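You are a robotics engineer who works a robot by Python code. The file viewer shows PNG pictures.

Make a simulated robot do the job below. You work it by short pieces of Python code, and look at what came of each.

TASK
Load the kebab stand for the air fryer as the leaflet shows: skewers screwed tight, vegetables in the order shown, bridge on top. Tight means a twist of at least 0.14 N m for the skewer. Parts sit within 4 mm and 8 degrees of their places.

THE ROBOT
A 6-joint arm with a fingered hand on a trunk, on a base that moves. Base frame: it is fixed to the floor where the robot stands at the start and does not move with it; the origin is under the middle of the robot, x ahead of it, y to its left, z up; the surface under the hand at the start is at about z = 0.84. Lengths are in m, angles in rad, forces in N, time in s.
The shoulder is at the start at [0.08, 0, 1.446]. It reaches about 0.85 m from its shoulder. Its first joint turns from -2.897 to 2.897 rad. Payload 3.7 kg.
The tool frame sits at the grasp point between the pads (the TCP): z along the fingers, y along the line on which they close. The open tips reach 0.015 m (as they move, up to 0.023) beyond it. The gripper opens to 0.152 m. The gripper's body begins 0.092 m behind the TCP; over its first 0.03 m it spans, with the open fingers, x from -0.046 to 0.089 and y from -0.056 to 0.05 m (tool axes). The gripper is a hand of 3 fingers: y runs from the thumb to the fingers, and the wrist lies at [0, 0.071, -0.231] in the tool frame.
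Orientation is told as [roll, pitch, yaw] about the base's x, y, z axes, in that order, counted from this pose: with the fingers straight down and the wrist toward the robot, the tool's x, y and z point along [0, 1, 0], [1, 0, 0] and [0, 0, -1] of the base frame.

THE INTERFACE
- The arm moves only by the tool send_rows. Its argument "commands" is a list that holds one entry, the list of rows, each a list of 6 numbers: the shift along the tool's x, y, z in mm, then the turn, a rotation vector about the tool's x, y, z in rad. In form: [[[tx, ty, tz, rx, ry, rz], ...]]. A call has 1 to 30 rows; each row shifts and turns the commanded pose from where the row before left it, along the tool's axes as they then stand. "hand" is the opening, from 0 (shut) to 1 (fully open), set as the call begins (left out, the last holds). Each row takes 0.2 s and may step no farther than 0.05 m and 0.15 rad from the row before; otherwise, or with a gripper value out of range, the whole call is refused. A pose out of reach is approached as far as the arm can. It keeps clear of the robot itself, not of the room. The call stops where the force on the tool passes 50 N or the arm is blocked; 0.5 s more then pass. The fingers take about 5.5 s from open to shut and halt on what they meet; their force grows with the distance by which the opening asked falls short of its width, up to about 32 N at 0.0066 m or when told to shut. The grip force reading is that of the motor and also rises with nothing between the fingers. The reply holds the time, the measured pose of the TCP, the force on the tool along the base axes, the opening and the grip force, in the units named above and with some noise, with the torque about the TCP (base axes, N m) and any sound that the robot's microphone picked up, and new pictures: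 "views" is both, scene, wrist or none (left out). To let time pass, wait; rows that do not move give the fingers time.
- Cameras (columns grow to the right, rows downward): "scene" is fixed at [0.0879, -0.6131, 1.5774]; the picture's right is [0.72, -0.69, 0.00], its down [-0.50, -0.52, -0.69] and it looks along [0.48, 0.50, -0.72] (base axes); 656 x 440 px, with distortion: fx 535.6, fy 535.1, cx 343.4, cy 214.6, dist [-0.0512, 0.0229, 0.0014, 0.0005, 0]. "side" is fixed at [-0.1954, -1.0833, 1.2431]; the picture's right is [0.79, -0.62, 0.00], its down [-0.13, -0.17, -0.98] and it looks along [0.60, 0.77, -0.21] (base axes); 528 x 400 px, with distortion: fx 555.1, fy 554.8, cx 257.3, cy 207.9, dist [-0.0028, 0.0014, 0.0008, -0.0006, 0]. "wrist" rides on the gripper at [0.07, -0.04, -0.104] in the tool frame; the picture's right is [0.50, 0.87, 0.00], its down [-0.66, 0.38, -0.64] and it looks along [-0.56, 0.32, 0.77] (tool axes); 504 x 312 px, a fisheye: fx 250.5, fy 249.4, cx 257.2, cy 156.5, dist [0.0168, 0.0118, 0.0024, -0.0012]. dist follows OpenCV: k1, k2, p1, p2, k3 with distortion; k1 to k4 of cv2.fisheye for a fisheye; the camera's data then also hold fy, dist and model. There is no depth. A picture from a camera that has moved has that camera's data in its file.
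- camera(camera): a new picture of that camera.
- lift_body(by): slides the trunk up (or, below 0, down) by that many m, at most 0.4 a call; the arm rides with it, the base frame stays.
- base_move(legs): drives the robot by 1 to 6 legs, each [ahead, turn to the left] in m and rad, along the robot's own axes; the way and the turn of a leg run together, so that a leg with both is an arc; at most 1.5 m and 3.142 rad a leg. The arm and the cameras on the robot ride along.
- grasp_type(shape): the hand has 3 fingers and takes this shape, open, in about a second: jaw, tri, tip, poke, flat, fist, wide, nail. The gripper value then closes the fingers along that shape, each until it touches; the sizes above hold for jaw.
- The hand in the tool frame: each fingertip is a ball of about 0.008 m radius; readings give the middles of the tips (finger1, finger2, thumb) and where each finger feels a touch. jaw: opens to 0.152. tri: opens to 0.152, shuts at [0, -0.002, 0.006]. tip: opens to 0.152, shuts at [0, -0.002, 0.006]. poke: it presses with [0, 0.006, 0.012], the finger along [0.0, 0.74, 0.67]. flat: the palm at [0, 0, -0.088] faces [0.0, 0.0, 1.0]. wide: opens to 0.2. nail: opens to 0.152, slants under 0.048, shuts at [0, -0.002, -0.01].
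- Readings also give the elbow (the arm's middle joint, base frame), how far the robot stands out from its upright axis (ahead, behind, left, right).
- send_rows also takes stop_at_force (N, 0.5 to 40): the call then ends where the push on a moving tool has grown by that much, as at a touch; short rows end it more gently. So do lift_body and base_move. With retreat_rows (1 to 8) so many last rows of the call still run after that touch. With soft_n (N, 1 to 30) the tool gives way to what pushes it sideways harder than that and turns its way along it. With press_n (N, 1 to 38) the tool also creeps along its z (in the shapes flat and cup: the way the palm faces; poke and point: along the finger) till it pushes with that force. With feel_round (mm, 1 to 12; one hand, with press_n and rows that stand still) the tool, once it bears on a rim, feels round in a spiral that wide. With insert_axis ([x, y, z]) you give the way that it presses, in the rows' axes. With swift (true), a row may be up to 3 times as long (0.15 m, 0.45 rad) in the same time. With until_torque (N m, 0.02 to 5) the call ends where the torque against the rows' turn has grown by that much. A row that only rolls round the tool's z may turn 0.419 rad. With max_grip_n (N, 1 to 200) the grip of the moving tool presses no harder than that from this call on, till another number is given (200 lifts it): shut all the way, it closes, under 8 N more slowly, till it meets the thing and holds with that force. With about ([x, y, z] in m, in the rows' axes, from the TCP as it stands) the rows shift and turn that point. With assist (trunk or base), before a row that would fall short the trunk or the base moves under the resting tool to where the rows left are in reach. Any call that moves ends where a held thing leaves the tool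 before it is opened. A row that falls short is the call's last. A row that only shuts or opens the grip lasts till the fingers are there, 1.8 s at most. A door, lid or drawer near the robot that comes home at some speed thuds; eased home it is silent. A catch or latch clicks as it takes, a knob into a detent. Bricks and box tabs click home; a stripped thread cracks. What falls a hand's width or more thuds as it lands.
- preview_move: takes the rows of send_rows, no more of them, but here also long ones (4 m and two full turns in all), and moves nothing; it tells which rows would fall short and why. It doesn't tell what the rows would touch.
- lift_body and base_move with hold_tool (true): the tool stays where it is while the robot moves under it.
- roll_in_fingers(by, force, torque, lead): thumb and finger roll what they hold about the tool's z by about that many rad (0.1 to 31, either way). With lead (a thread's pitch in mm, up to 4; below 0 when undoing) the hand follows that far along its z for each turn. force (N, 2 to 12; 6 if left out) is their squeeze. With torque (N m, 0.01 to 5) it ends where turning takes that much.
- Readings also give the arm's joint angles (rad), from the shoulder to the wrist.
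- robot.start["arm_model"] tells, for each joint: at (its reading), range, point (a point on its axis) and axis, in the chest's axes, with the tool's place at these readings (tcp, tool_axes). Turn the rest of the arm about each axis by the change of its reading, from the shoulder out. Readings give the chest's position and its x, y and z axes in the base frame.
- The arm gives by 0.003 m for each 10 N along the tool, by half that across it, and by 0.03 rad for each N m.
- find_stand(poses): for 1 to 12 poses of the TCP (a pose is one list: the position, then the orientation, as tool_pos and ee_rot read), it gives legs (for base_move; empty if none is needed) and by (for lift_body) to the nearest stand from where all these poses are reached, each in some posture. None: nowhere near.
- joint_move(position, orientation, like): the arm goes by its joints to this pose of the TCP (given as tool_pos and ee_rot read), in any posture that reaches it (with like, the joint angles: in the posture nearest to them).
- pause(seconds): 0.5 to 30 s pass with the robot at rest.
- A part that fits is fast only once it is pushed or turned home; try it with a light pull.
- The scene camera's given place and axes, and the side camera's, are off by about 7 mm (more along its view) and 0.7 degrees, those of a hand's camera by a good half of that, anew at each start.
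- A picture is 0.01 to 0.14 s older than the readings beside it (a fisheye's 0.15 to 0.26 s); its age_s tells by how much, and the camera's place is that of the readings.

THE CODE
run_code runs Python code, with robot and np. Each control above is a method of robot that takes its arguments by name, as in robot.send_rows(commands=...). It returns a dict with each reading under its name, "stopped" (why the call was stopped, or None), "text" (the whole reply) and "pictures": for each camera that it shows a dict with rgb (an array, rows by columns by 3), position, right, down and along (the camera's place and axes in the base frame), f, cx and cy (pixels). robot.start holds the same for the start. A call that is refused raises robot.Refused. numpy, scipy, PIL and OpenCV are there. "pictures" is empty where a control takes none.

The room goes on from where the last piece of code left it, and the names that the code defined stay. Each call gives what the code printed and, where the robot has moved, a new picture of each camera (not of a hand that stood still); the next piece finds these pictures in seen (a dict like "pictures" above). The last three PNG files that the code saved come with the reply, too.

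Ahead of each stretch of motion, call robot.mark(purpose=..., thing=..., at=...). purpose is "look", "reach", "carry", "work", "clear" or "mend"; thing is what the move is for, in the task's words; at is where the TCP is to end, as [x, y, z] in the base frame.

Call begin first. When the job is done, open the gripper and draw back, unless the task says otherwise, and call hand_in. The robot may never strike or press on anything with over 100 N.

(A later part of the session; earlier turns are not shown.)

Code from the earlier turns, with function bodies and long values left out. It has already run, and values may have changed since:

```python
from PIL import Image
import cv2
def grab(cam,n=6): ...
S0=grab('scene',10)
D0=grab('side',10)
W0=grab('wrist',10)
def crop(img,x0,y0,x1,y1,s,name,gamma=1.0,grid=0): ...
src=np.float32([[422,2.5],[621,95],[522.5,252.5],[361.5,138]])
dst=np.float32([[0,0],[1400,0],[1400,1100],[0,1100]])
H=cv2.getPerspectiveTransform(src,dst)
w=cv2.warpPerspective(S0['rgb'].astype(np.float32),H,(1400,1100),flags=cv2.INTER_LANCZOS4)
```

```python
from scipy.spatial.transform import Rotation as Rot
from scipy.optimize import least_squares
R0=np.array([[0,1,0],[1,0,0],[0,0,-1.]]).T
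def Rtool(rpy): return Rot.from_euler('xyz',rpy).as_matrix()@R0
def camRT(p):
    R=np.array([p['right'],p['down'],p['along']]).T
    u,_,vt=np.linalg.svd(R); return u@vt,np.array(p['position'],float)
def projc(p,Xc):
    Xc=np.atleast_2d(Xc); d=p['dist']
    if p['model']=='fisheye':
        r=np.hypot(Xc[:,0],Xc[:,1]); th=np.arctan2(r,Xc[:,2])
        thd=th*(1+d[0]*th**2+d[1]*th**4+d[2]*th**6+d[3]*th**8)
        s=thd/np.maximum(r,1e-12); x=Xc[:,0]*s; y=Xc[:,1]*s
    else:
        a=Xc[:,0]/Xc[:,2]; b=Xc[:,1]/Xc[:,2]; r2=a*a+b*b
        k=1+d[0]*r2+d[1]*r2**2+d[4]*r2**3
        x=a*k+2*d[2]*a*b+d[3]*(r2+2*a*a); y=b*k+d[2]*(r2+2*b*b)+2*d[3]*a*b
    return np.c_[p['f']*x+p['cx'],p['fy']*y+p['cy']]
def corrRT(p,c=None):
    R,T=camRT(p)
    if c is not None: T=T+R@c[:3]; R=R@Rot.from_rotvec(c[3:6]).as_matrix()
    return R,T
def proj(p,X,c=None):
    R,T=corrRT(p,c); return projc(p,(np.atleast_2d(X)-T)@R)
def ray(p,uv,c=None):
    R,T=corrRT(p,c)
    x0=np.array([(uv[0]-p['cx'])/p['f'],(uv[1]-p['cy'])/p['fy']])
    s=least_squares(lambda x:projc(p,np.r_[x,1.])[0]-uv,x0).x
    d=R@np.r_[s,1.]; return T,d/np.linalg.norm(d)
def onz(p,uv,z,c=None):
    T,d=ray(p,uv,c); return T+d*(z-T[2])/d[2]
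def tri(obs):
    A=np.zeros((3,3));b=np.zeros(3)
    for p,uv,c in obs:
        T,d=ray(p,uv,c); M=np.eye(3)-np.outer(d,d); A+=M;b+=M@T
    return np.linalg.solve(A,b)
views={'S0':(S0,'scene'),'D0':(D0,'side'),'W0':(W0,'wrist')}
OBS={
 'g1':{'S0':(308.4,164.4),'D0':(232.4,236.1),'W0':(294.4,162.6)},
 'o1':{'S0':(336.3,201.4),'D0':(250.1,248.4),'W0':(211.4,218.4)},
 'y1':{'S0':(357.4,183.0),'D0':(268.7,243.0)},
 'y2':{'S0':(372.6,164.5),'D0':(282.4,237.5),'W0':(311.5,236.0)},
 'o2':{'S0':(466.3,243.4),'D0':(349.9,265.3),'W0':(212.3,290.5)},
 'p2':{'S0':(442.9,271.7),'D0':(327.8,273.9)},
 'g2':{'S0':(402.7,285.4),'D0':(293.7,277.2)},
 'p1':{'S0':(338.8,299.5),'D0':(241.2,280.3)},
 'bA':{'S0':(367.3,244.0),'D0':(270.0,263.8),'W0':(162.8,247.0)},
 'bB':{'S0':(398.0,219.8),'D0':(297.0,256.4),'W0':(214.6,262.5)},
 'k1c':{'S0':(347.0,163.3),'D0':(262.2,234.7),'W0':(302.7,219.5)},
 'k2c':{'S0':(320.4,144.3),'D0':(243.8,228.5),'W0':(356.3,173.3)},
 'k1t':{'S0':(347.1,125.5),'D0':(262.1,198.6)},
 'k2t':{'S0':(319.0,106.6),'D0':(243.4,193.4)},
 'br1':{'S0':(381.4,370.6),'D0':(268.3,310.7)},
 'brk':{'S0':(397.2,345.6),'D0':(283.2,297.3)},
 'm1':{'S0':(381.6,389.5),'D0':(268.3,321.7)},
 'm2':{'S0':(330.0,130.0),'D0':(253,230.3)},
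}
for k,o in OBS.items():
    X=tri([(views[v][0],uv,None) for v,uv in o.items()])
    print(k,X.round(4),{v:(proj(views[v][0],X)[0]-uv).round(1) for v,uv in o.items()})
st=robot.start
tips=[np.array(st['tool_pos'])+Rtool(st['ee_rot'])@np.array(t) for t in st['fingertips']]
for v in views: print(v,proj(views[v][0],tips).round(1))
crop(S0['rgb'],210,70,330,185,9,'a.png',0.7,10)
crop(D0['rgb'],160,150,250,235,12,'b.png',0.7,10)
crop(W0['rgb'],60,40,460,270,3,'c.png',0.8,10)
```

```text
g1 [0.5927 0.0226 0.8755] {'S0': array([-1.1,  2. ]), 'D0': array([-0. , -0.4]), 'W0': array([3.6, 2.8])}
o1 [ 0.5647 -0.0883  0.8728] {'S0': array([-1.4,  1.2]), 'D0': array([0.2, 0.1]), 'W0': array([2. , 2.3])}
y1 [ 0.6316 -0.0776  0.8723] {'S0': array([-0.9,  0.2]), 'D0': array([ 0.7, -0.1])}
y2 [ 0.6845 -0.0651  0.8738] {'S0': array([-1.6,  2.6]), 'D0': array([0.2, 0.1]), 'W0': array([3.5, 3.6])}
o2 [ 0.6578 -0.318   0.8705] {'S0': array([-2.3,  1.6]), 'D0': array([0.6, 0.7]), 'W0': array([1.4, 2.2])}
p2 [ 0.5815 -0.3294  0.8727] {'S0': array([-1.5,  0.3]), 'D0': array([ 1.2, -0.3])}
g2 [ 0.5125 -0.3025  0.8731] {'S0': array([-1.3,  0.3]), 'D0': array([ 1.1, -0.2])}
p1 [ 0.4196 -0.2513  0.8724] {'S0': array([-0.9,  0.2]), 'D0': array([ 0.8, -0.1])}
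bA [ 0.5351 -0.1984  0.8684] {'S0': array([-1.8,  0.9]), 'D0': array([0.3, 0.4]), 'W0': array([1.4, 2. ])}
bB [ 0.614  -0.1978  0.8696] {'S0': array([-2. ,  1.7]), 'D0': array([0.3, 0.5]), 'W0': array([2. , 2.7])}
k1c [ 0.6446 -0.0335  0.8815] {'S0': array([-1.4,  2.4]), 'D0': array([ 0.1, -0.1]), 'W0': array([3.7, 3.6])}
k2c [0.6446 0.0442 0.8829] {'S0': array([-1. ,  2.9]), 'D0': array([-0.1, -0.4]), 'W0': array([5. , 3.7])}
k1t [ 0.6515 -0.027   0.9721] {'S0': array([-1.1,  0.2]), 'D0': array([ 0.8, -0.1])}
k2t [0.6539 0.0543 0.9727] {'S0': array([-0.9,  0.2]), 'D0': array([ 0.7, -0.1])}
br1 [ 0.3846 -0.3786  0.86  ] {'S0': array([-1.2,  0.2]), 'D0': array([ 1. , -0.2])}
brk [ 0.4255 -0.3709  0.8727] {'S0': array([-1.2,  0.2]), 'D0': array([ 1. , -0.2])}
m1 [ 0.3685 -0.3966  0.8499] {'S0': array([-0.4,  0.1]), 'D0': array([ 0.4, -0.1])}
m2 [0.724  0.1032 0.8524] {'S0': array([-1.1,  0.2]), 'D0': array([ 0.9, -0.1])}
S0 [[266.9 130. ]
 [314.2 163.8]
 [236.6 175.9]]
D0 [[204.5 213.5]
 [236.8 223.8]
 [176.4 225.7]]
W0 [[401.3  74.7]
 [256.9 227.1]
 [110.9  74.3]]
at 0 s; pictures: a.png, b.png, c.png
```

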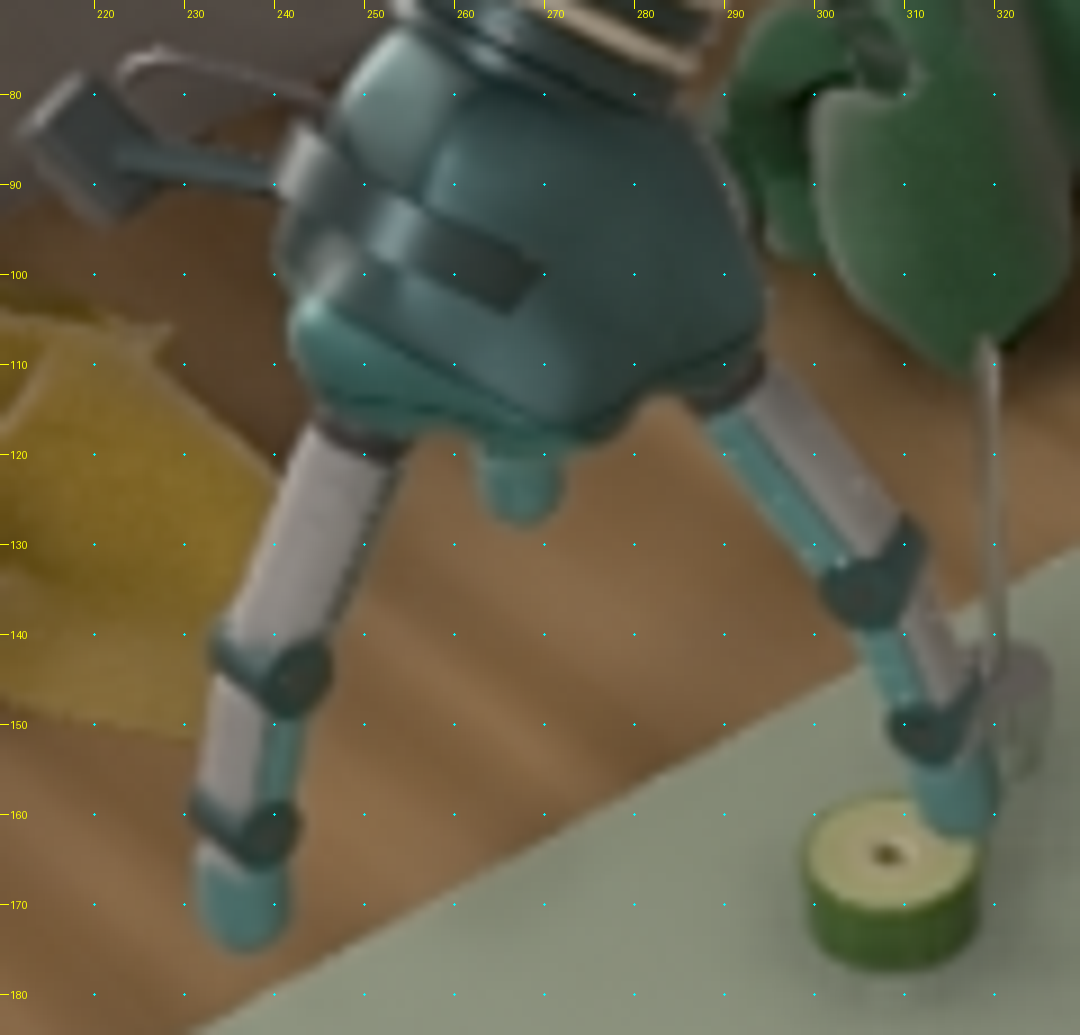

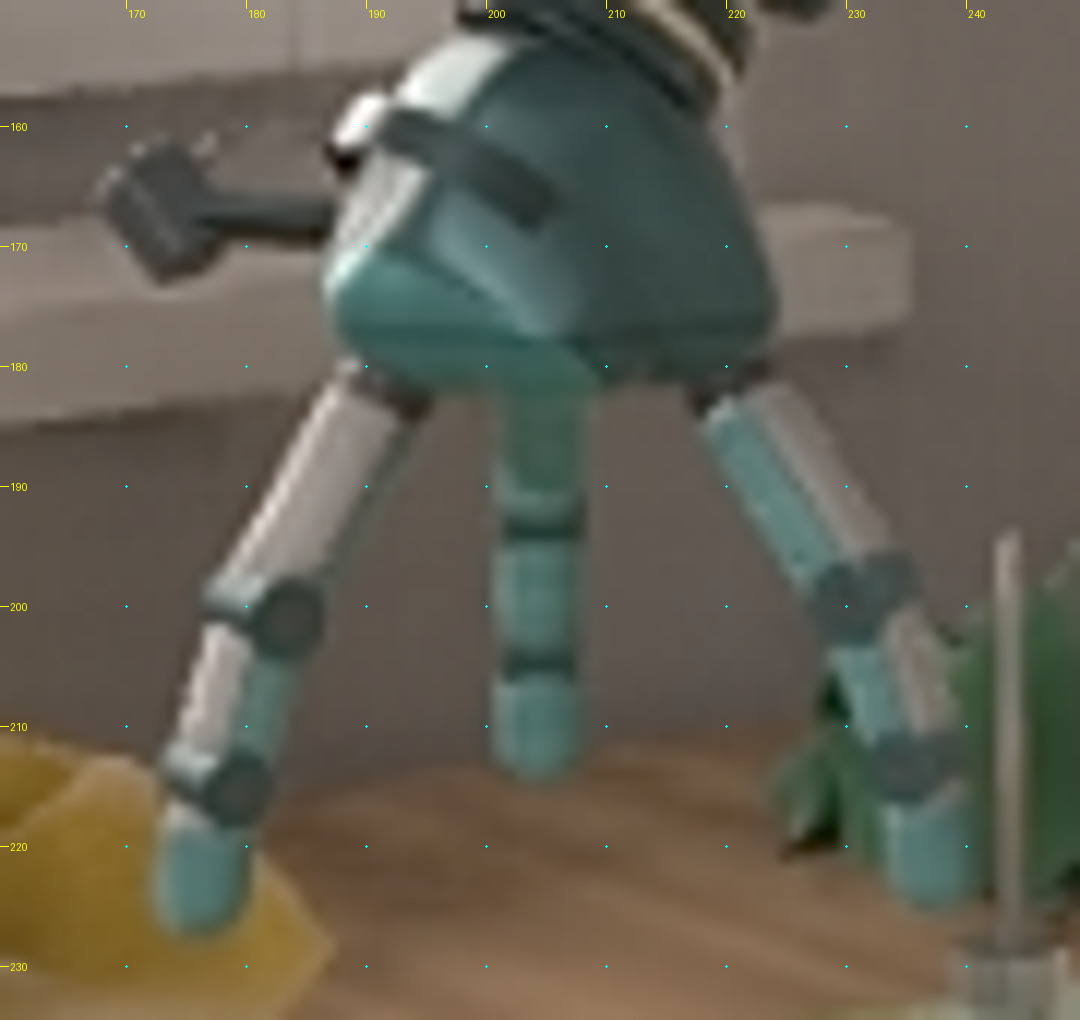

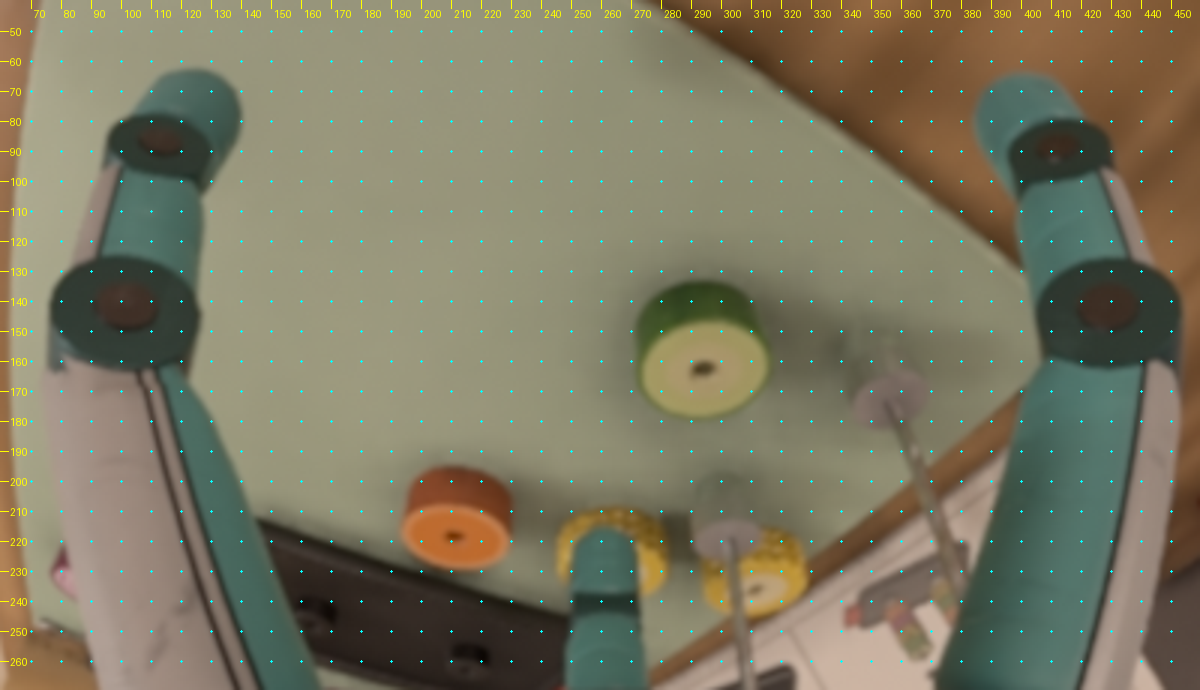

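```python
for i in range(3):
    r=robot.camera(camera='wrist');p=r['pictures']['wrist'];print(p['position'],p['right'],p['down'],p['along'],r.keys())
KNOWN=[('S0',tips[0],(267.3,123.4)),('S0',tips[1],(315.7,158.0)),('S0',tips[2],(236.5,170.4)),
('D0',tips[0],(204.2,210.9)),('D0',tips[1],(237.1,221.5)),('D0',tips[2],(176.2,223.6)),
('W0',tips[0],(400.2,79.5)),('W0',tips[1],(261.2,226.5)),('W0',tips[2],(124.2,78.3))]
CN=['scene','side','wrist']
def cons(P):
    r=[]
    for a,b in [('g1','g2'),('o1','o2'),('y1','y2'),('p1','p2'),('bA','bB'),('k1c','k2c'),('k1t','k2t')]:
        r.append((P[a][2]-P[b][2])/0.0002)
    r.append((P['m1'][2]-P['m2'][2])/0.001)
    for a,b in [('k1c','k1t'),('k2c','k2t')]:
        r+=list((P[a][:2]-P[b][:2])/0.0007)
    return r
def bundle(verbose=True):
    names=list(OBS)
    X0=[tri([(views[v][0],uv,None) for v,uv in OBS[k].items()]) for k in names]
    wv=[v for v in views if views[v][1]=='wrist']
    def unpack(x):
        C={c:x[6*i:6*i+6] for i,c in enumerate(CN)}
        P={k:x[18+3*i:21+3*i] for i,k in enumerate(names)}
        o=18+3*len(names)
        E={v:x[o+6*i:o+6*i+6] for i,v in enumerate(wv)}
        return C,P,E
    def f(x):
        C,P,E=unpack(x); r=[]
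        for c in CN:
            s=0.55 if c=='wrist' else 1
            r+=list(C[c]/(s*np.array([.006,.006,.01,.01,.01,.01])))
        for v in wv: r+=list(E[v]/np.array([.0002]*3+[.001]*3))
        cv=lambda v:C[views[v][1]]+E.get(v,0)
        for k in names:
            for v,uv in OBS[k].items():
                r+=list((proj(views[v][0],P[k],cv(v))[0]-uv)/(0.4 if k[0] not in 'mk' else 0.7))
        for v,X,uv in KNOWN: r+=list((proj(views[v][0],X,cv(v))[0]-uv)/(0.8 if v[0]=='W' else 0.5))
        return np.r_[r,cons(P)]
    s=least_squares(f,np.r_[np.zeros(18),np.ravel(X0),np.zeros(6*len(wv))],x_scale=0.001,loss='soft_l1',f_scale=2)
    C,P,E=unpack(s.x); sd=np.sqrt(np.diag(np.linalg.inv(s.jac.T@s.jac))); Cs,Ps,_=unpack(sd)
    if verbose:
        print('cost',s.cost)
        for c in CN: print(c,(C[c]*1000).round(1),(Cs[c]*1000).round(1))
        for k in names: print(k,P[k].round(4),(Ps[k]*1000).round(1),{v:tuple((proj(views[v][0],P[k],C[views[v][1]]+E.get(v,0))[0]-uv).round(1).tolist()) for v,uv in OBS[k].items()})
        print([(v,(proj(views[v][0],X,C[views[v][1]]+E.get(v,0))[0]-uv).round(1).tolist()) for v,X,uv in KNOWN])
    return C,P,E
np.set_printoptions(suppress=True,linewidth=160)
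C,PT,E=bundle()
```

```text
[0.4952 0.1238 1.0261] [0.8654 0.501  0.0024] [ 0.3819 -0.6629  0.644 ] [ 0.3242 -0.5564 -0.765 ] dict_keys(['stopped', 'text', 'taken', 'pictures'])
[0.4952 0.1238 1.0261] [0.8654 0.501  0.0024] [ 0.3819 -0.6629  0.644 ] [ 0.3242 -0.5564 -0.765 ] dict_keys(['stopped', 'text', 'taken', 'pictures'])
[0.4952 0.1238 1.0261] [0.8654 0.501  0.0024] [ 0.3819 -0.6629  0.644 ] [ 0.3242 -0.5564 -0.765 ] dict_keys(['stopped', 'text', 'taken', 'pictures'])
cost 8.516025508767083
scene [-1.6  1.3 13.8 -8.7 -1.6  2.4] [3.9 4.2 4.8 4.3 3.9 3.1]
side [-2.6 -1.   4.6 -5.1  1.6  0.7] [3.8 3.5 6.6 2.6 2.8 3.3]
wrist [-3.3 -0.3 -7.1  1.3 -1.7 -1.7] [0.9 0.5 0.6 2.8 4.4 2.9]
g1 [0.5893 0.019  0.8698] [0.6 0.6 0.7] {'S0': (0.0, -0.1), 'D0': (-0.1, -0.0), 'W0': (-0.0, 0.0)}
o1 [ 0.559  -0.0942  0.8696] [0.7 0.9 0.8] {'S0': (0.1, -0.0), 'D0': (0.0, 0.1), 'W0': (-0.0, -0.2)}
y1 [ 0.6214 -0.0858  0.8697] [1.2 1.3 0.9] {'S0': (0.1, -0.0), 'D0': (-0.1, 0.0)}
y2 [ 0.68   -0.0687  0.8697] [1.  0.9 0.9] {'S0': (-0.0, 0.1), 'D0': (0.0, -0.0), 'W0': (0.0, 0.0)}
o2 [ 0.6506 -0.3209  0.8696] [1.4 1.9 0.8] {'S0': (0.1, -0.1), 'D0': (-0.0, -0.2), 'W0': (-0.2, 0.0)}
p2 [ 0.5738 -0.332   0.87  ] [1.6 2.  1.3] {'S0': (-0.0, 0.0), 'D0': (0.1, -0.1)}
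g2 [ 0.5063 -0.3048  0.8698] [1.3 1.8 0.8] {'S0': (-0.1, -0.0), 'D0': (0.1, 0.2)}
p1 [ 0.4143 -0.2543  0.87  ] [1.3 1.8 1.3] {'S0': (-0.0, -0.0), 'D0': (0.0, 0.0)}
bA [ 0.528  -0.2041  0.8675] [0.9 1.4 0.8] {'S0': (-0.1, 0.2), 'D0': (-0.1, -0.1), 'W0': (0.1, 0.3)}
bB [ 0.6076 -0.2024  0.8675] [1.  1.4 0.9] {'S0': (-0.1, 0.2), 'D0': (-0.0, 0.1), 'W0': (0.2, 0.0)}
k1c [ 0.6404 -0.0374  0.877 ] [1.  1.  0.9] {'S0': (0.0, 0.0), 'D0': (-0.0, -0.1), 'W0': (-0.1, -0.1)}
k2c [0.6421 0.0418 0.877 ] [0.9 0.8 0.9] {'S0': (0.2, 0.1), 'D0': (-0.2, -0.3), 'W0': (0.0, -0.0)}
k1t [ 0.6404 -0.0374  0.9689] [1.1 1.1 1.1] {'S0': (0.0, -0.1), 'D0': (0.1, -0.1)}
k2t [0.6421 0.0418 0.9689] [1.  0.9 1.1] {'S0': (-0.0, 0.1), 'D0': (0.0, 0.1)}
br1 [ 0.3803 -0.3792  0.8576] [1.6 2.2 1.6] {'S0': (-0.1, 0.0), 'D0': (0.1, -0.0)}
brk [ 0.4206 -0.3719  0.8701] [1.6 2.2 1.5] {'S0': (0.0, -0.0), 'D0': (-0.0, 0.0)}
m1 [ 0.3641 -0.397   0.848 ] [1.9 2.4 1.9] {'S0': (0.5, -0.0), 'D0': (-0.7, -0.1)}
m2 [0.7127 0.0919 0.8482] [2.8 3.2 2. ] {'S0': (-0.2, -0.1), 'D0': (0.3, 0.4)}
[('S0', [0.0, 0.3]), ('S0', [-0.3, -0.2]), ('S0', [0.2, -0.2]), ('D0', [0.2, 0.2]), ('D0', [-0.1, -0.0]), ('D0', [0.1, -0.2]), ('W0', [0.1, 0.6]), ('W0', [0.1, -1.2]), ('W0', [-0.6, -0.2])]
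at 0 s; pictures: none, as the robot has not moved
```

```python
AM=robot.start['arm_model']
JI=[0,1,3,4,5,6]
def fk(q,chest=np.array([0,0.0007,1.4462]),pts=False):
    R=np.eye(3);t=np.zeros(3);out=[]
    for i in range(7):
        p=np.array(AM['point'][i]); out.append(R@p+t+chest)
        a=np.array(AM['axis'][i])
        if np.linalg.norm(a)<.5: continue
        Ri=Rot.from_rotvec(a/np.linalg.norm(a)*(q[i]-AM['at'][i])).as_matrix()
        t=t+R@(p-Ri@p); R=R@Ri
    P=R@np.array(AM['tcp'])+t+chest; RR=R@np.array(AM['tool_axes']).T
    return (P,RR,out) if pts else (P,RR)
lo=np.array([AM['range'][i][0] for i in JI]);hi=np.array([AM['range'][i][1] for i in JI])
def ik(P,yaw,q0,chest=np.array([0,0.0007,1.4462])):
    Rd=Rtool([0,0,yaw])
    def f(x):
        q=np.zeros(7);q[JI]=x;p,R=fk(q,chest)
        return np.r_[p-P,0.3*Rot.from_matrix(R@Rd.T).as_rotvec()]
    s=least_squares(f,np.array(q0)[JI],method='lm'); q=np.zeros(7);q[JI]=s.x
    return q,np.linalg.norm(s.fun),min((s.x-lo).min(),(hi-s.x).min())
for nm,P_ in [('k1hi',[.64,-.037,1.0]),('k1lo',[.64,-.037,.88]),('k2hi',[.642,.042,1.0]),('bA',[.528,-.204,.885]),('bAhi',[.528,-.204,1.01]),('bB',[.608,-.202,.885]),('bBhi',[.608,-.202,1.01]),('o2',[.65,-.32,.87]),('y2',[.68,-.069,.87]),('brk',[.42,-.372,.87])]:
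    out={}
    for sg in (1,-1):
        q=AM['at']
        for y in range(0,181,20):
            q,e,m=ik(np.array(P_),np.radians(sg*y),q); out[sg*y]=(round(float(m),2) if e<1e-4 else 'X')
    print(nm,[(k,out[k]) for k in sorted(out)])
```

```text
k1hi [(-180, -0.78), (-160, -0.74), (-140, -0.63), (-120, -0.45), (-100, -0.14), (-80, 'X'), (-60, 'X'), (-40, 'X'), (-20, 'X'), (0, 'X'), (20, 'X'), (40, 'X'), (60, 'X'), (80, 'X'), (100, -0.28), (120, -0.53), (140, -0.68), (160, -0.77), (180, -0.79)]
k1lo [(-180, -0.21), (-160, -0.1), (-140, 'X'), (-120, 'X'), (-100, 'X'), (-80, 'X'), (-60, 'X'), (-40, 'X'), (-20, 'X'), (0, 'X'), (20, 'X'), (40, 'X'), (60, 'X'), (80, 'X'), (100, 'X'), (120, 'X'), (140, 0.2), (160, -0.17), (180, -0.47)]
k2hi [(-180, -0.23), (-160, 0.19), (-140, 0.59), (-120, 0.62), (-100, 0.5), (-80, 'X'), (-60, 'X'), (-40, 'X'), (-20, 'X'), (0, 'X'), (20, 'X'), (40, 'X'), (60, 'X'), (80, 'X'), (100, 0.47), (120, 0.56), (140, 0.7), (160, 0.36), (180, -0.05)]
bA [(-180, -0.74), (-160, -0.65), (-140, -0.49), (-120, -0.25), (-100, 'X'), (-80, 'X'), (-60, 'X'), (-40, 'X'), (-20, 'X'), (0, 'X'), (20, 'X'), (40, 'X'), (60, -0.03), (80, -0.37), (100, -0.57), (120, -0.7), (140, -0.77), (160, -0.78), (180, -1.48)]
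bAhi [(-180, 0.31), (-160, 0.48), (-140, 0.33), (-120, 0.17), (-100, 0.01), (-80, -0.12), (-60, -0.2), (-40, -0.22), (-20, -0.22), (0, -0.22), (20, -0.17), (40, -0.07), (60, 0.08), (80, 0.24), (100, 0.4), (120, 0.49), (140, 0.14), (160, -0.22), (180, -0.59)]
bB [(-180, -0.11), (-160, 'X'), (-140, 'X'), (-120, 'X'), (-100, 'X'), (-80, 'X'), (-60, 'X'), (-40, 'X'), (-20, 'X'), (0, 'X'), (20, 'X'), (40, 'X'), (60, 'X'), (80, 'X'), (100, 'X'), (120, 'X'), (140, 0.46), (160, -0.17), (180, -0.8)]
bBhi [(-180, 0.29), (-160, 0.67), (-140, 0.56), (-120, 0.45), (-100, 'X'), (-80, 'X'), (-60, 'X'), (-40, 'X'), (-20, 'X'), (0, 'X'), (20, 'X'), (40, 'X'), (60, 'X'), (80, 0.46), (100, 0.58), (120, 0.63), (140, 0.25), (160, -0.16), (180, -0.57)]
o2 [(-180, 'X'), (-160, 'X'), (-140, 'X'), (-120, 'X'), (-100, 'X'), (-80, 'X'), (-60, 'X'), (-40, 'X'), (-20, 'X'), (0, 'X'), (20, 'X'), (40, 'X'), (60, 'X'), (80, 'X'), (100, 'X'), (120, 'X'), (140, 'X'), (160, 'X'), (180, 'X')]
y2 [(-180, 'X'), (-160, 'X'), (-140, 'X'), (-120, 'X'), (-100, 'X'), (-80, 'X'), (-60, 'X'), (-40, 'X'), (-20, 'X'), (0, 'X'), (20, 'X'), (40, 'X'), (60, 'X'), (80, 'X'), (100, 'X'), (120, 'X'), (140, 'X'), (160, 'X'), (180, 'X')]
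brk [(-180, -0.45), (-160, -0.23), (-140, 'X'), (-120, 'X'), (-100, 'X'), (-80, 'X'), (-60, 'X'), (-40, 'X'), (-20, 'X'), (0, 'X'), (20, 'X'), (40, 'X'), (60, 0.55), (80, 0.81), (100, 0.69), (120, 0.2), (140, -0.35), (160, -0.86), (180, -1.29)]
at 0 s; pictures: none, as the robot has not moved
```

```python
AX=[np.array(a)/max(np.linalg.norm(a),1e-9) for a in AM['axis']];PP=np.array(AM['point']);AT=np.array(AM['at']);TA=np.array(AM['tool_axes']).T;TC=np.array(AM['tcp'])
def rotm(a,t):
    K=np.array([[0,-a[2],a[1]],[a[2],0,-a[0]],[-a[1],a[0],0]]);return np.eye(3)+np.sin(t)*K+(1-np.cos(t))*K@K
def fkj(q):
    R=np.eye(3);t=np.zeros(3);ps=[];as_=[]
    for i in JI:
        ps.append(R@PP[i]+t);as_.append(R@AX[i]);Ri=rotm(AX[i],q[i]-AT[i]);t=t+R@(PP[i]-Ri@PP[i]);R=R@Ri
    P=R@TC+t;as_=np.array(as_)
    return P,R@TA,np.r_[np.cross(as_,P-np.array(ps)).T,0.3*as_.T]
def ik(P,yaw,q0,chest):
    Rd=rotm([0,0,1],yaw)@R0;q=np.array(q0,float);P=np.array(P)-chest
    for it in range(40):
        p,R,J=fkj(q);e=np.r_[P-p,0.3*Rot.from_matrix(Rd@R.T).as_rotvec()]
        if np.linalg.norm(e)<1e-5:break
        d=np.linalg.solve(J.T@J+1e-5*np.eye(6),J.T@e);d*=min(1,.4/np.abs(d).max());q[JI]+=d;q[3]=max(q[3],0.15)
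    x=q[JI];return q,np.linalg.norm(e),min((x-lo).min(),(hi-x).min())
def ikg(P,yaw,chest):
    az=np.arctan2(P[1]-chest[1],P[0]-chest[0]-.08); rel=yaw-az
    return ik(P,yaw,[-az,0.9,0,1.0,-0.6*np.sin(rel),-1.4-0.6*np.cos(rel),-rel],chest)
print(ikg([.528,-.204,1.01],1.5,np.array([0,0,1.446])))
pl=[('k1lo',[.64,-.037,.88]),('k2hi',[.642,.042,1.0]),('bA',[.528,-.204,.885]),('bAhi',[.528,-.204,1.01]),('bB',[.608,-.202,.885]),('bBhi',[.608,-.202,1.01]),('o2',[.65,-.32,.87]),('y2',[.68,-.069,.87]),('p1',[.414,-.254,.87]),('brk',[.42,-.372,.87])]
ys=list(range(-200,181,10))
for ch in [(0,0,1.396),(0,0,1.346),(0,0,1.296),(0.08,0,1.42)]:
    print(ch);print('      '+''.join('|' if y%90==0 else ' ' for y in ys))
    for nm,P_ in pl:
        s=''
        for y in ys:
            q,e,m=ikg(P_,np.radians(y),np.array(ch)); s+='x' if e>1e-4 else ('-' if m<0.03 else str(min(9,int(m*10))))
        print(f'{nm:6s}'+s)
```

```text
(array([ 0.28631767,  0.57664754,  0.        ,  1.36219787, -0.68771228, -1.71876517, -1.96972826]), np.float64(9.533829263665248e-08), np.float64(0.2883648311899416))
(0, 0, 1.396)
        |        |        |        |        |
k1lo  ---246753xxxxxxxxxxxxxxxxxxxxxxx56752--
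k2hi  ----135544322xxxxxxxxxxxxxxxx223445431-
bA    -135765433222xxxxxxxxxx222234566642----
bAhi  -02332210------------------01123321----
bB    -136764xxxxxxxxxxxxxxxxxxxxxxx467530---
bBhi  -0245443322xxxxxxxxxxxxxxx223345532----
o2    xxxxxxxxxxxxxxxxxxxxxxxxxxxxxxxxxxxxxxx
y2    xxxxxxxxxxxxxxxxxxxxxxxxxxxxxxxxxxxxxxx
p1    2466543210--------------0123456531-----
brk   467655432xxxxxxxxxxxxxx3445677531------
(0, 0, 1.346)
        |        |        |        |        |
k1lo  ---13576653xxxxxxxxxxxxxxxxxxx5667642--
k2hi  ----1244322110xxxxxxxxxxxxxx0112334420-
bA    -1355433210------xx------0123345531----
bAhi  -022210----------------------012220----
bB    -03577653xxxxxxxxxxxxxxxxxxx45676420---
bBhi  -02343321100xxxxxxxxxxxxx0011233431----
o2    xxxxxxxxxxxxxxxxxxxxxxxxxxxxxxxxxxxxxxx
y2    ---254xxxxxxxxxxxxxxxxxxxxxxxxxxx2542--
p1    13543210-----------------012344421-----
brk   45554322111xxxxxxxxx1011233456531------
(0, 0, 1.296)
        |        |        |        |        |
k1lo  ---135654433xxxxxxxxxxxxxxxx333455531--
k2hi  ----02332110---xxxxxxxxxxxx---01223320-
bA    -12443211------------------01234421----
bAhi  -01100------------------------00110----
bB    -024654433xxxxxxxxxxxxxxxxx334555420---
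bBhi  --13322100--xxxxxxxxxxxx---01122321----
o2    xxxxxxxxxxxxxxxxxxxxxxxxxxxxxxxxxxxxxxx
y2    ---24664xxxxxxxxxxxxxxxxxxxxxxxx57531--
p1    1333210--------------------1123320-----
brk   35433210---------------0112344420------
(0.08, 0, 1.42)
        |        |        |        |        |
k1lo  ---24676654332xxxxxxxxxxxx23345567642--
k2hi  ----12443211------------------11234421-
bA    02466543210-------------01234566531----
bAhi  -133210---------------------0123310----
bB    -14676654332xxxxxxxxxxxxx3345567642----
bBhi  -12443211------------------01233421----
o2    xxxxxxxxxxxxxxxxxxxxxxxxxxxxxxxxxx1-xxx
y2    --03578763xxxxxxxxxxxxxxxxxxxx5678641--
p1    466543210--------------0123456642------
brk   676543321111xxxxxx11112334567642-------
at 0 s; pictures: none, as the robot has not moved
```

```python
cs,cd,cw=C['scene'],C['side'],C['wrist']
for uv in [(117,138),(260,301),(380,438)]: print('edge',onz(S0,uv,0.843,cs).round(3))
for a,b in [((422,2.5),(321,137)),((621,95),(451,151)),((361.5,138),(277.3,236.5))]: print('leaf',tri([(S0,a,cs),(D0,b,cd)]).round(3))
print('leaf',onz(S0,(522.5,252.5),0.843,cs).round(3))
for a,b in [((403,405),(279.5,304.5)),((588,242),(447,259))]: print('box',tri([(S0,a,cs),(D0,b,cd)]).round(3))
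print('br2',onz(S0,(410.7,331.2),0.8576,cs).round(4))
ys=list(range(-200,-59,5))
for ch in [(0,0,1.32),(0,0,1.26),(0,0,1.22),(0.03,0,1.33)]:
    print(ch);print('      '+''.join('|' if y%30==0 else ' ' for y in ys))
    for nm,P_ in pl:
        s=''
        for y in ys:
            q,e,m=ikg(P_,np.radians(y),np.array(ch)); s+='x' if e>1e-4 else ('-' if m<0.03 else str(min(9,int(m*10))))
        print(f'{nm:6s}'+s)
y=np.radians(-150)
print(robot.find_stand(poses=[list(p)+[0,0,y] for n,p in pl])['text'])
print(robot.find_stand(poses=[list(p)+[0,0,y] for n,p in pl if n=='o2'])['text'])
```

```text
edge [0.365 0.399 0.843]
edge [ 0.333 -0.155  0.843]
edge [ 0.314 -0.441  0.843]
leaf [0.896 0.02  1.101]
leaf [ 0.876 -0.398  1.102]
leaf [0.751 0.034 0.838]
leaf [ 0.726 -0.391  0.843]
box [ 0.349 -0.445  0.898]
box [ 0.777 -0.47   0.896]
br2 [ 0.4592 -0.3652  0.8576]
(0, 0, 1.32)
          |     |     |     |     |
k1lo  -----01234566665554444xxxxxxx
k2hi  -------0112343333222111000---
bA    -0123345444332221100---------
bAhi  --01121111100----------------
bB    --01234566655544442xxxxxxxxxx
bBhi  --011233333222111100----xxxxx
o2    xxxxxxxxxxxxxxxxxxxxxxxxxxxxx
y2    -----123456654xxxxxxxxxxxxxxx
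p1    123444332221100--------------
brk   345554443322211000-------xxxx
(0, 0, 1.26)
          |     |     |     |     |
k1lo  ------11234554443332221112xxx
k2hi  --------01222222111100-------
bA    --01233332221110-------------
bAhi  ---00000---------------------
bB    --01234454444333222212xxxxxxx
bBhi  ---01222222111000--------xxxx
o2    12xxxxxxxxxxxxxxxxxxxxxxxxxxx
y2    -----0123456666542xxxxxxxxxxx
p1    11222221100------------------
brk   3343332221110----------------
(0, 0, 1.22)
          |     |     |     |     |
k1lo  ------012344433322211110000xx
k2hi  --------011221111100---------
bA    --012222211100---------------
bAhi  -----------------------------
bB    --012234433332221110000xxxxxx
bBhi  ---011211111000----------xxxx
o2    01243xxxxxxxxxxxxxxxxxxxxxxxx
y2    -----01234555554444xxxxxxxxxx
p1    011111000--------------------
brk   23322211100------------------
(0.03, 0, 1.33)
          |     |     |     |     |
k1lo  -----0123456655544333222222xx
k2hi  --------012333222211100------
bA    -01234444433222110-----------
bAhi  --011111100------------------
bB    --112345655544433322222xxxxxx
bBhi  --011233322211100------------
o2    132xxxxxxxxxxxxxxxxxxxxxxxxxx
y2    -----1234567777654xxxxxxxxxxx
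p1    23344333221100---------------
brk   4555444332221100-------------
legs: [[0.0, -1.107], [0.1677, 0.0], [0.0, 1.107]]
by: -0.1
legs: [[0.0, -1.107], [0.1677, 0.0], [0.0, 1.107]]
by: -0.3
at 0 s; pictures: scene, wrist, side
```

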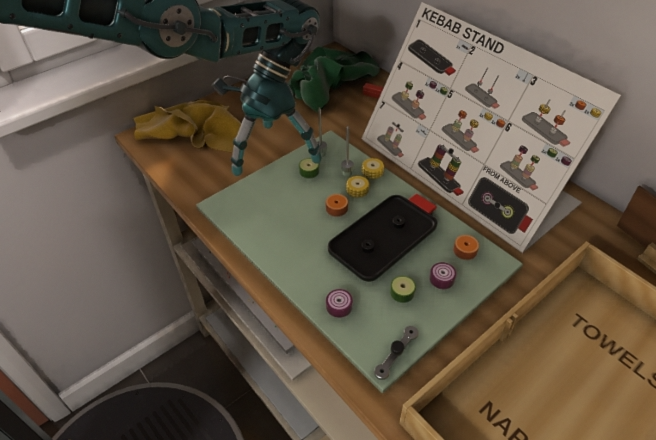

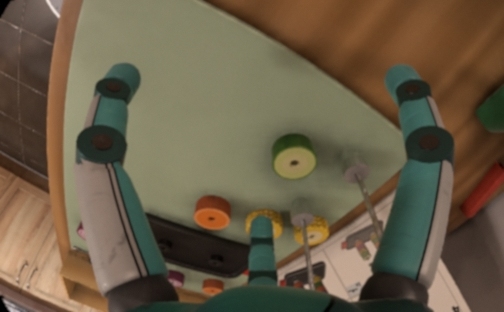

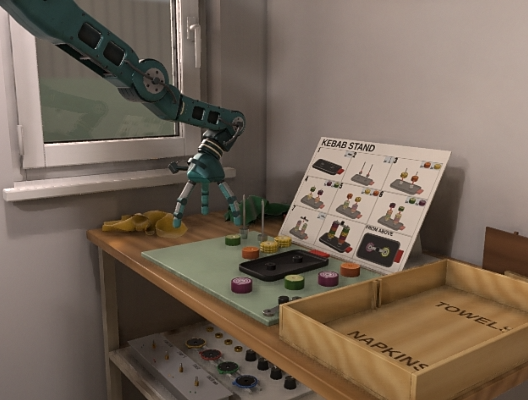

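```python
from scipy.interpolate import PchipInterpolator
from scipy.ndimage import gaussian_filter1d
print('hand cam body',tri([(S0,(219,85),cs),(D0,(173,167),cd)])-st['tool_pos'])
last=dict(robot.start); LOG=[]
def upd(r,show=True):
    global last
    if 'tool_pos' in r: last=r; LOG.append({k:v for k,v in r.items() if k!='pictures'})
    if show:
        print('\n'.join(l for l in r['text'].split('\n') if not l.startswith(('elbow','trunk travel','robot x','stands out','chest axes','shape'))))
    return r
def cur(): return np.array(last['tool_pos'],float),Rtool(last['ee_rot'])
def curyaw():
    y=last['ee_rot'][2]; return y-2*np.pi if y>1.0 else y
def plan(wps,vmax=0.03,wmax=0.12,start=None,rnd=0.012,minrows=2):
    """wps: list of (x,y,z,yaw_deg); corners rounded, eased at both ends"""
    p0,Rc=cur() if start is None else start
    rp=Rot.from_matrix(Rc@R0.T).as_euler('xyz'); y0=rp[2]-2*np.pi if rp[2]>1 else rp[2]
    W=np.array([np.r_[p0,y0]]+[np.r_[w[:3],np.radians(w[3])] for w in wps])
    def cost(d): return np.maximum(np.linalg.norm(d[:,:3],axis=1)/vmax,np.abs(d[:,3])/wmax)
    s=np.r_[0,np.cumsum(cost(np.diff(W,axis=0))+1e-9)]
    u=np.linspace(0,s[-1],600);Q=np.array([np.interp(u,s,W[:,i]) for i in range(4)]).T
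    if len(wps)>1:
        sg=min(rnd/vmax/(u[1]),100);pad=599
        Qp=np.r_[2*Q[0]-Q[:0:-1],Q,2*Q[-1]-Q[-2::-1]];Q=gaussian_filter1d(Qp,sg,axis=0)[pad:pad+600]
    s=np.r_[0,np.cumsum(cost(np.diff(Q,axis=0))+1e-12)]
    n=max(minrows,int(np.ceil(s[-1]+2)))
    v=np.array([min(1,(i+1)/3,(n-i)/3) for i in range(n)]);t=np.cumsum(v)/v.sum()
    poses=[]
    for ti in t:
        q=[np.interp(ti*s[-1],s,Q[:,i]) for i in range(4)];k=max(0,1-2*ti)
        poses.append((np.array(q[:3]),Rtool([rp[0]*k,rp[1]*k,q[3]]),q[3]))
    rows=[];p=p0;R=Rc
    for pp,RR,_ in poses:
        rows.append([float(x) for x in np.r_[R.T@(pp-p)*1000,Rot.from_matrix(R.T@RR).as_rotvec()]]);p,R=pp,RR
    return rows,poses
def check(poses,chest=None):
    q=np.array(last['joint angles']);ch=np.array(last['chest position']) if chest is None else np.array(chest);o=[]
    for p,R,y in poses:
        q,e,m=ik(p,y,q,ch);o.append(('X' if e>1e-4 else round(float(m),2)))
    return o
rows,poses=plan([(0.53,0.07,0.925,-30),(0.545,0.06,0.96,-70),(0.585,0.015,1.005,-110),(0.6404,-0.0374,1.005,-135)])
print(len(rows),check(poses));print([(p.round(3).tolist(),round(np.degrees(y))) for p,R,y in poses])
print(robot.preview_move(commands=[rows])['text'])
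```

```text
hand cam body [-0.04165199  0.08293326  0.11778492]
22 [0.0, -0.01, -0.03, -0.04, -0.04, -0.03, -0.02, -0.01, 0.02, 0.05, 0.08, 0.12, 0.16, 0.2, 0.24, 0.29, 0.33, 0.4, 0.48, 0.56, 0.62, 0.64]
[([0.535, 0.055, 0.923], -2), ([0.534, 0.058, 0.923], -7), ([0.533, 0.061, 0.924], -14), ([0.532, 0.065, 0.924], -20), ([0.531, 0.068, 0.925], -27), ([0.531, 0.069, 0.928], -34), ([0.534, 0.067, 0.934], -41), ([0.536, 0.066, 0.94], -47), ([0.539, 0.064, 0.946], -54), ([0.542, 0.062, 0.952], -61), ([0.544, 0.06, 0.958], -68), ([0.549, 0.055, 0.965], -74), ([0.556, 0.048, 0.972], -81), ([0.563, 0.04, 0.98], -88), ([0.57, 0.032, 0.988], -95), ([0.576, 0.025, 0.995], -101), ([0.583, 0.017, 1.002], -108), ([0.596, 0.005, 1.005], -115), ([0.611, -0.009, 1.005], -122), ([0.625, -0.023, 1.005], -128), ([0.635, -0.033, 1.005], -133), ([0.64, -0.037, 1.005], -135)]
would fall short: row 3, 7 (row 3: joint 5 at its end (1 is at the shoulder); short by 0.003 m and 0.052 rad; another posture of the arm reaches the last pose; with assist the robot looks for a place from which the rows are in reach)
fingertips at the last pose, as now bent (base frame): [[0.662, -0.119, 1.0], [0.559, -0.016, 1.0], [0.699, 0.022, 1.0]]
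at 0 s; pictures: scene, wrist, side
```

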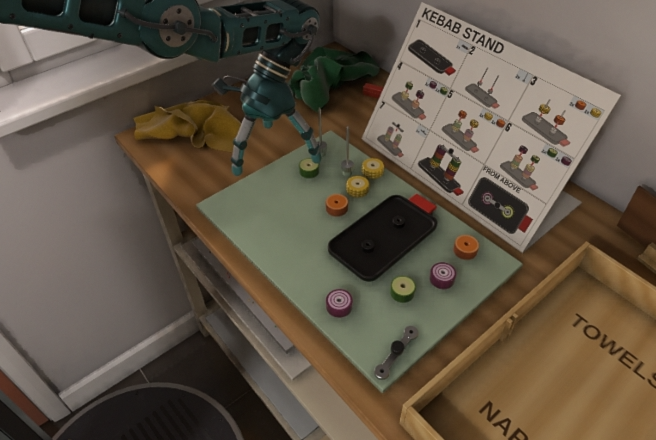

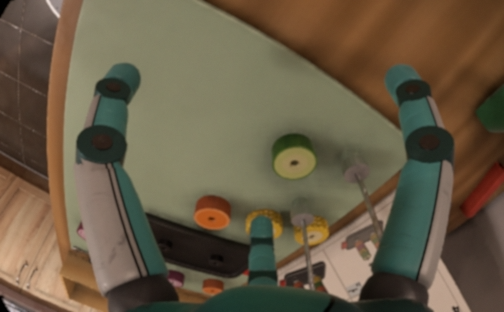

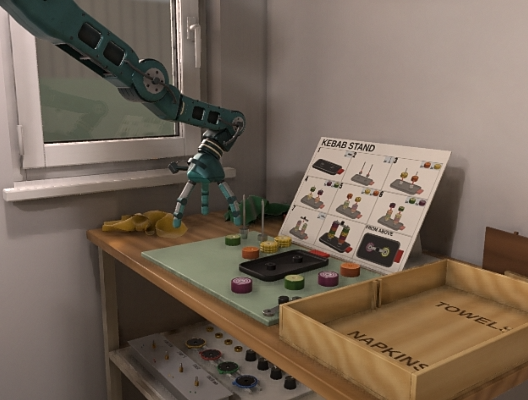

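```python
wp1=[(0.54,0.052,0.919,-35),(0.548,0.04,0.945,-68),(0.58,0.005,1.0,-110),(0.6404,-0.0374,1.008,-135)]
rows,poses=plan(wp1)
print(len(rows),check(poses))
for i,(p,R,y) in enumerate(poses):
    rad=max(0.084-0.076*(i*0.2)/5.5,0.028)
    T=[p+R@np.array([rad*np.cos(a),rad*np.sin(a),0.012]) for a in np.radians([30,150,270])]
    d=[min(np.hypot(np.linalg.norm((t-PT[k])[:2]),max(0,t[2]-0.969)) for t in T)-0.011 for k in('k1t','k2t')]
    print(i,np.round(d,3),end='; ')
print(robot.preview_move(commands=[rows])['text'])
```

```text
22 [0.02, 0.03, 0.03, 0.03, 0.04, 0.05, 0.05, 0.05, 0.06, 0.08, 0.11, 0.14, 0.17, 0.21, 0.24, 0.28, 0.32, 0.39, 0.47, 0.55, 0.61, 0.64]
0 [0.057 0.081]; 1 [0.063 0.085]; 2 [0.072 0.074]; 3 [0.08  0.064]; 4 [0.088 0.055]; 5 [0.096 0.046]; 6 [0.102 0.037]; 7 [0.094 0.03 ]; 8 [0.084 0.026]; 9 [0.076 0.026]; 10 [0.068 0.028]; 11 [0.058 0.032]; 12 [0.049 0.037]; 13 [0.041 0.044]; 14 [0.035 0.051]; 15 [0.031 0.051]; 16 [0.03  0.042]; 17 [0.023 0.031]; 18 [0.018 0.028]; 19 [0.02  0.039]; 20 [0.024 0.051]; 21 [0.028 0.057]; every row is in reach
fingertips at the last pose, as now bent (base frame): [[0.663, -0.119, 1.003], [0.559, -0.016, 1.003], [0.7, 0.022, 1.003]]
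at 0 s; pictures: scene, wrist, side
```

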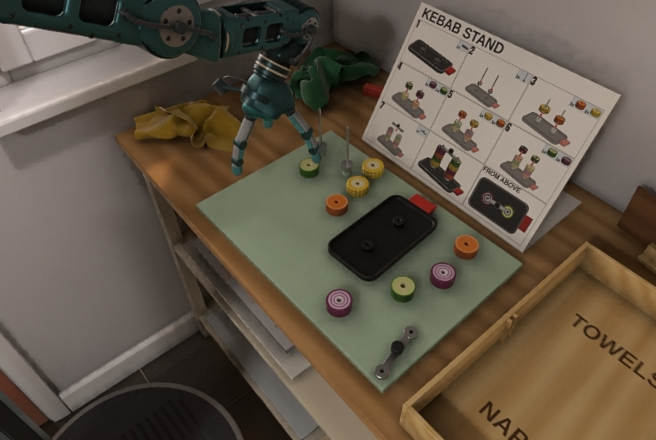

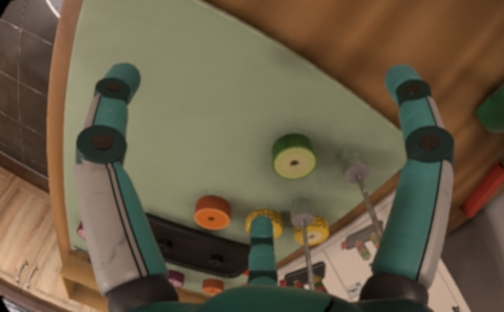

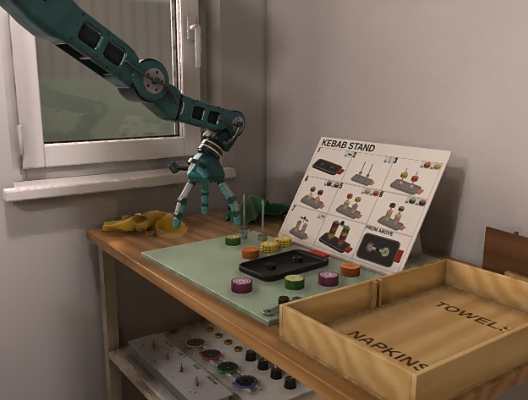

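```python
def go(wps,w=None,show=True,vmax=0.03,wmax=0.12,rnd=0.012,extra=0,pre=0,**kw):
    rows,poses=plan(wps,vmax,wmax,rnd=rnd)
    rows=[[0.]*6]*pre+rows+[[0.]*6]*extra
    assert len(rows)<=30,len(rows)
    t=robot.preview_move(commands=[rows])['text']
    if not t.startswith('every row'): raise RuntimeError(t+str(check(poses)))
    if w is not None: kw['hand']=w/0.152
    return upd(robot.send_rows(commands=[rows],**kw),show)
robot.mark(purpose='reach',thing='first skewer',at=[0.6404,-0.0374,0.885])
upd(robot.grasp_type(shape='tip'))
go(wp1,w=0.036)
def snap(tag,n=5,cams=('scene','side','wrist')):
    for c in cams:
        k={'scene':'S','side':'D','wrist':'W'}[c]+str(tag); q=grab(c,n); q['state']={a:b for a,b in last.items() if a!='pictures'}; globals()[k]=q
snap(1)
crop(W1['rgb'],0,0,504,312,2.7,'a.png',0.8,20)
```

```text
clock: 0.9
tool_pos: [0.5351, 0.0543, 0.9223]
ee_rot: [0.0, 0.0, -0.002]
wrist_force: [-0.4, -0.1, -0.6]
ft_torque: [0.01, -0.06, 0.0]
grip_width: 0.1519
grasp_force: 0.1
fingertips: [[0.073, 0.0423, 0.0059], [-0.0723, 0.0424, 0.0056], [0.0003, -0.0842, 0.0051]]
joint angles: [-0.103, 0.873, 0.0, 0.442, 0.073, -2.011, 0.11]
chest position: [-0.0002, 0.0007, 1.4462]
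clock: 5.8
tool_pos: [0.6411, -0.0377, 1.0087]
ee_rot: [-0.005, -0.004, -2.354]
wrist_force: [-0.2, -0.6, -0.1]
ft_torque: [-0.01, -0.01, 0.01]
grip_width: 0.0361
grasp_force: 0.0
fingertips: [[0.0227, 0.0124, 0.006], [-0.0227, 0.0132, 0.0063], [0.0001, -0.0263, 0.006]]
joint angles: [0.169, 0.744, 0.0, 1.044, 0.564, -1.377, 2.194]
joints allow a turn about the tool's z of: [0.698, -0.698]
chest position: [-0.0001, 0.0007, 1.4462]
at 6 s; pictures: scene, wrist, side, a.png
```

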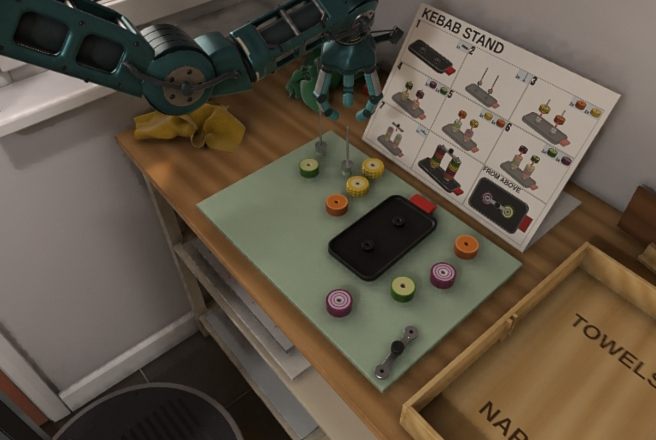

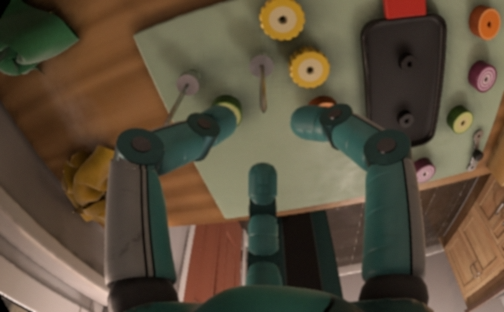

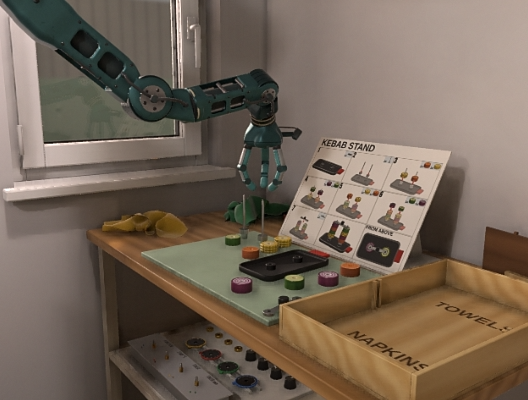

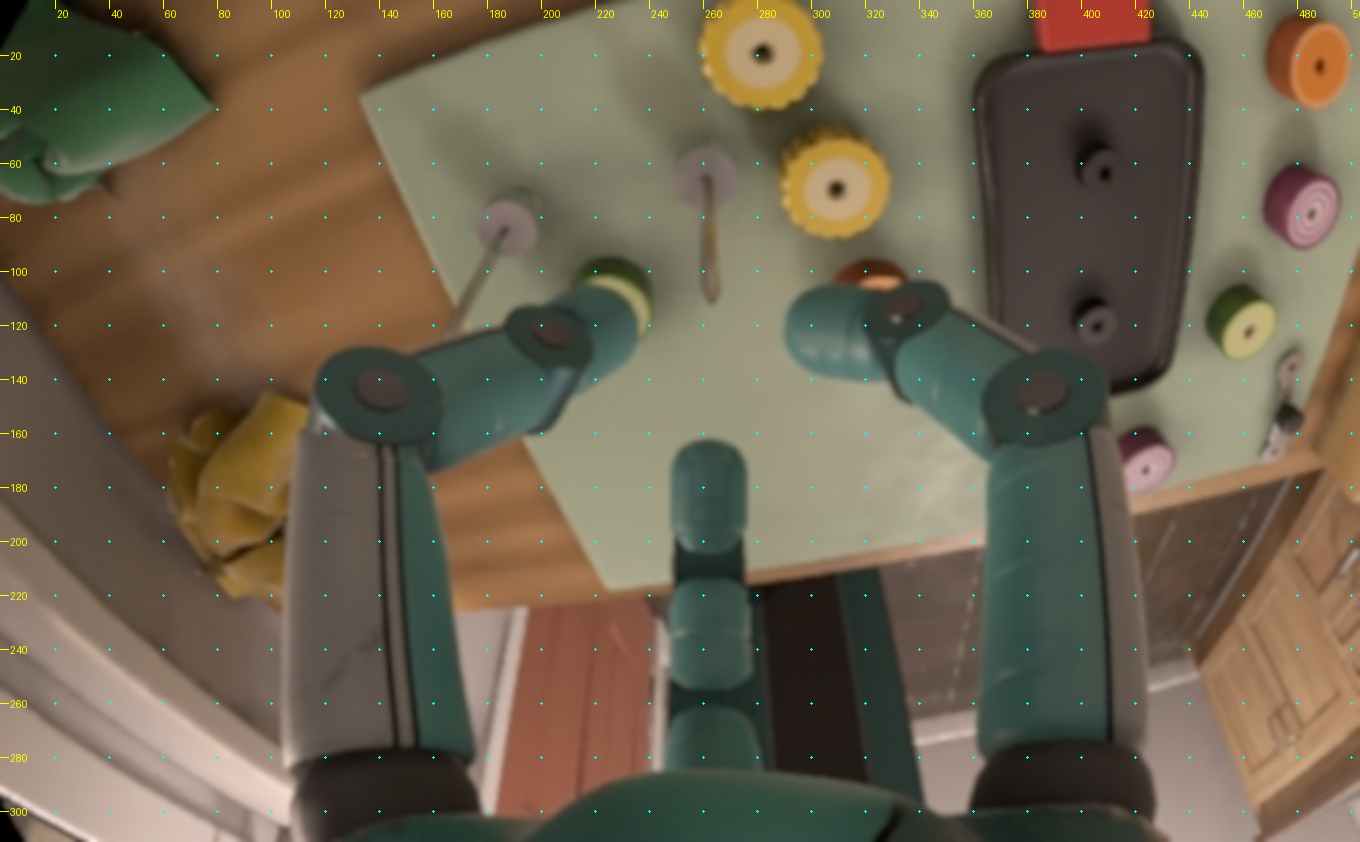

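```python
crop(W1['rgb'],160,0,340,200,6,'a.png',0.8,10)
crop(W1['rgb'],370,0,504,190,7,'b.png',0.6,10)
i1=crop(S1['rgb'],305,10,410,185,6,'c.png',0.7,10)
i2=crop(D1['rgb'],225,110,310,250,7.5,'c.png',0.7,10)
def hcat(ims,name):
    im=Image.new('RGB',(sum(i.width for i in ims),max(i.height for i in ims)));x=0
    for i in ims: im.paste(i,(x,0));x+=i.width
    im.save(name);return im
hcat([i1,i2],'c.png')
def tipsW(s): return [np.array(s['tool_pos'])+Rtool(s['ee_rot'])@np.array(t) for t in s['fingertips']]
t1=tipsW(last)
print(proj(S1,t1,cs).round(1),proj(D1,t1,cd).round(1),proj(W1,t1,cw).round(1))
for k in PT: print(k,proj(W1,PT[k],cw).round(1))
for q,s in ((W0,st),(W1,last)):
    R,T=camRT(q);Rt=Rtool(s['ee_rot']);print((Rt.T@(T-s['tool_pos'])).round(4),(Rt.T@R).T.round(4))
```

```text
[[360.3 114.4]
 [334.6 114.4]
 [347.9 101.6]] [[271.3 186. ]
 [252.6 185.7]
 [263.7 183.1]] [[303.8 122.9]
 [262.2 175.2]
 [220.8 123. ]]
g1 [[224.3 117.7]]
o1 [[324.7 118.5]]
y1 [[310.1  71.3]]
y2 [[282.   20.7]]
o2 [[488.9  25.3]]
p2 [[486.   80.7]]
g2 [[462.4 124.3]]
p1 [[424.3 175.5]]
bA [[405.8 122.3]]
bB [[408.8  65.8]]
k1c [[260.6  67.2]]
k2c [[187.3  85.8]]
k1t [[261.8 113.4]]
k2t [[159.8 136.5]]
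br1 [[471.8 169.1]]
brk [[479.1 158.6]]
m1 [[473.5 169.8]]
m2 [[131.9  35.6]]
[ 0.0694 -0.04   -0.1038] [[ 0.5027  0.8644 -0.0024]
 [-0.6621  0.3833 -0.644 ]
 [-0.5558  0.3253  0.765 ]]
[ 0.07   -0.0396 -0.1026] [[ 0.4992  0.8665  0.0017]
 [-0.6623  0.3828 -0.6441]
 [-0.5588  0.3204  0.7649]]
at 6 s; pictures: a.png, b.png, c.png
```

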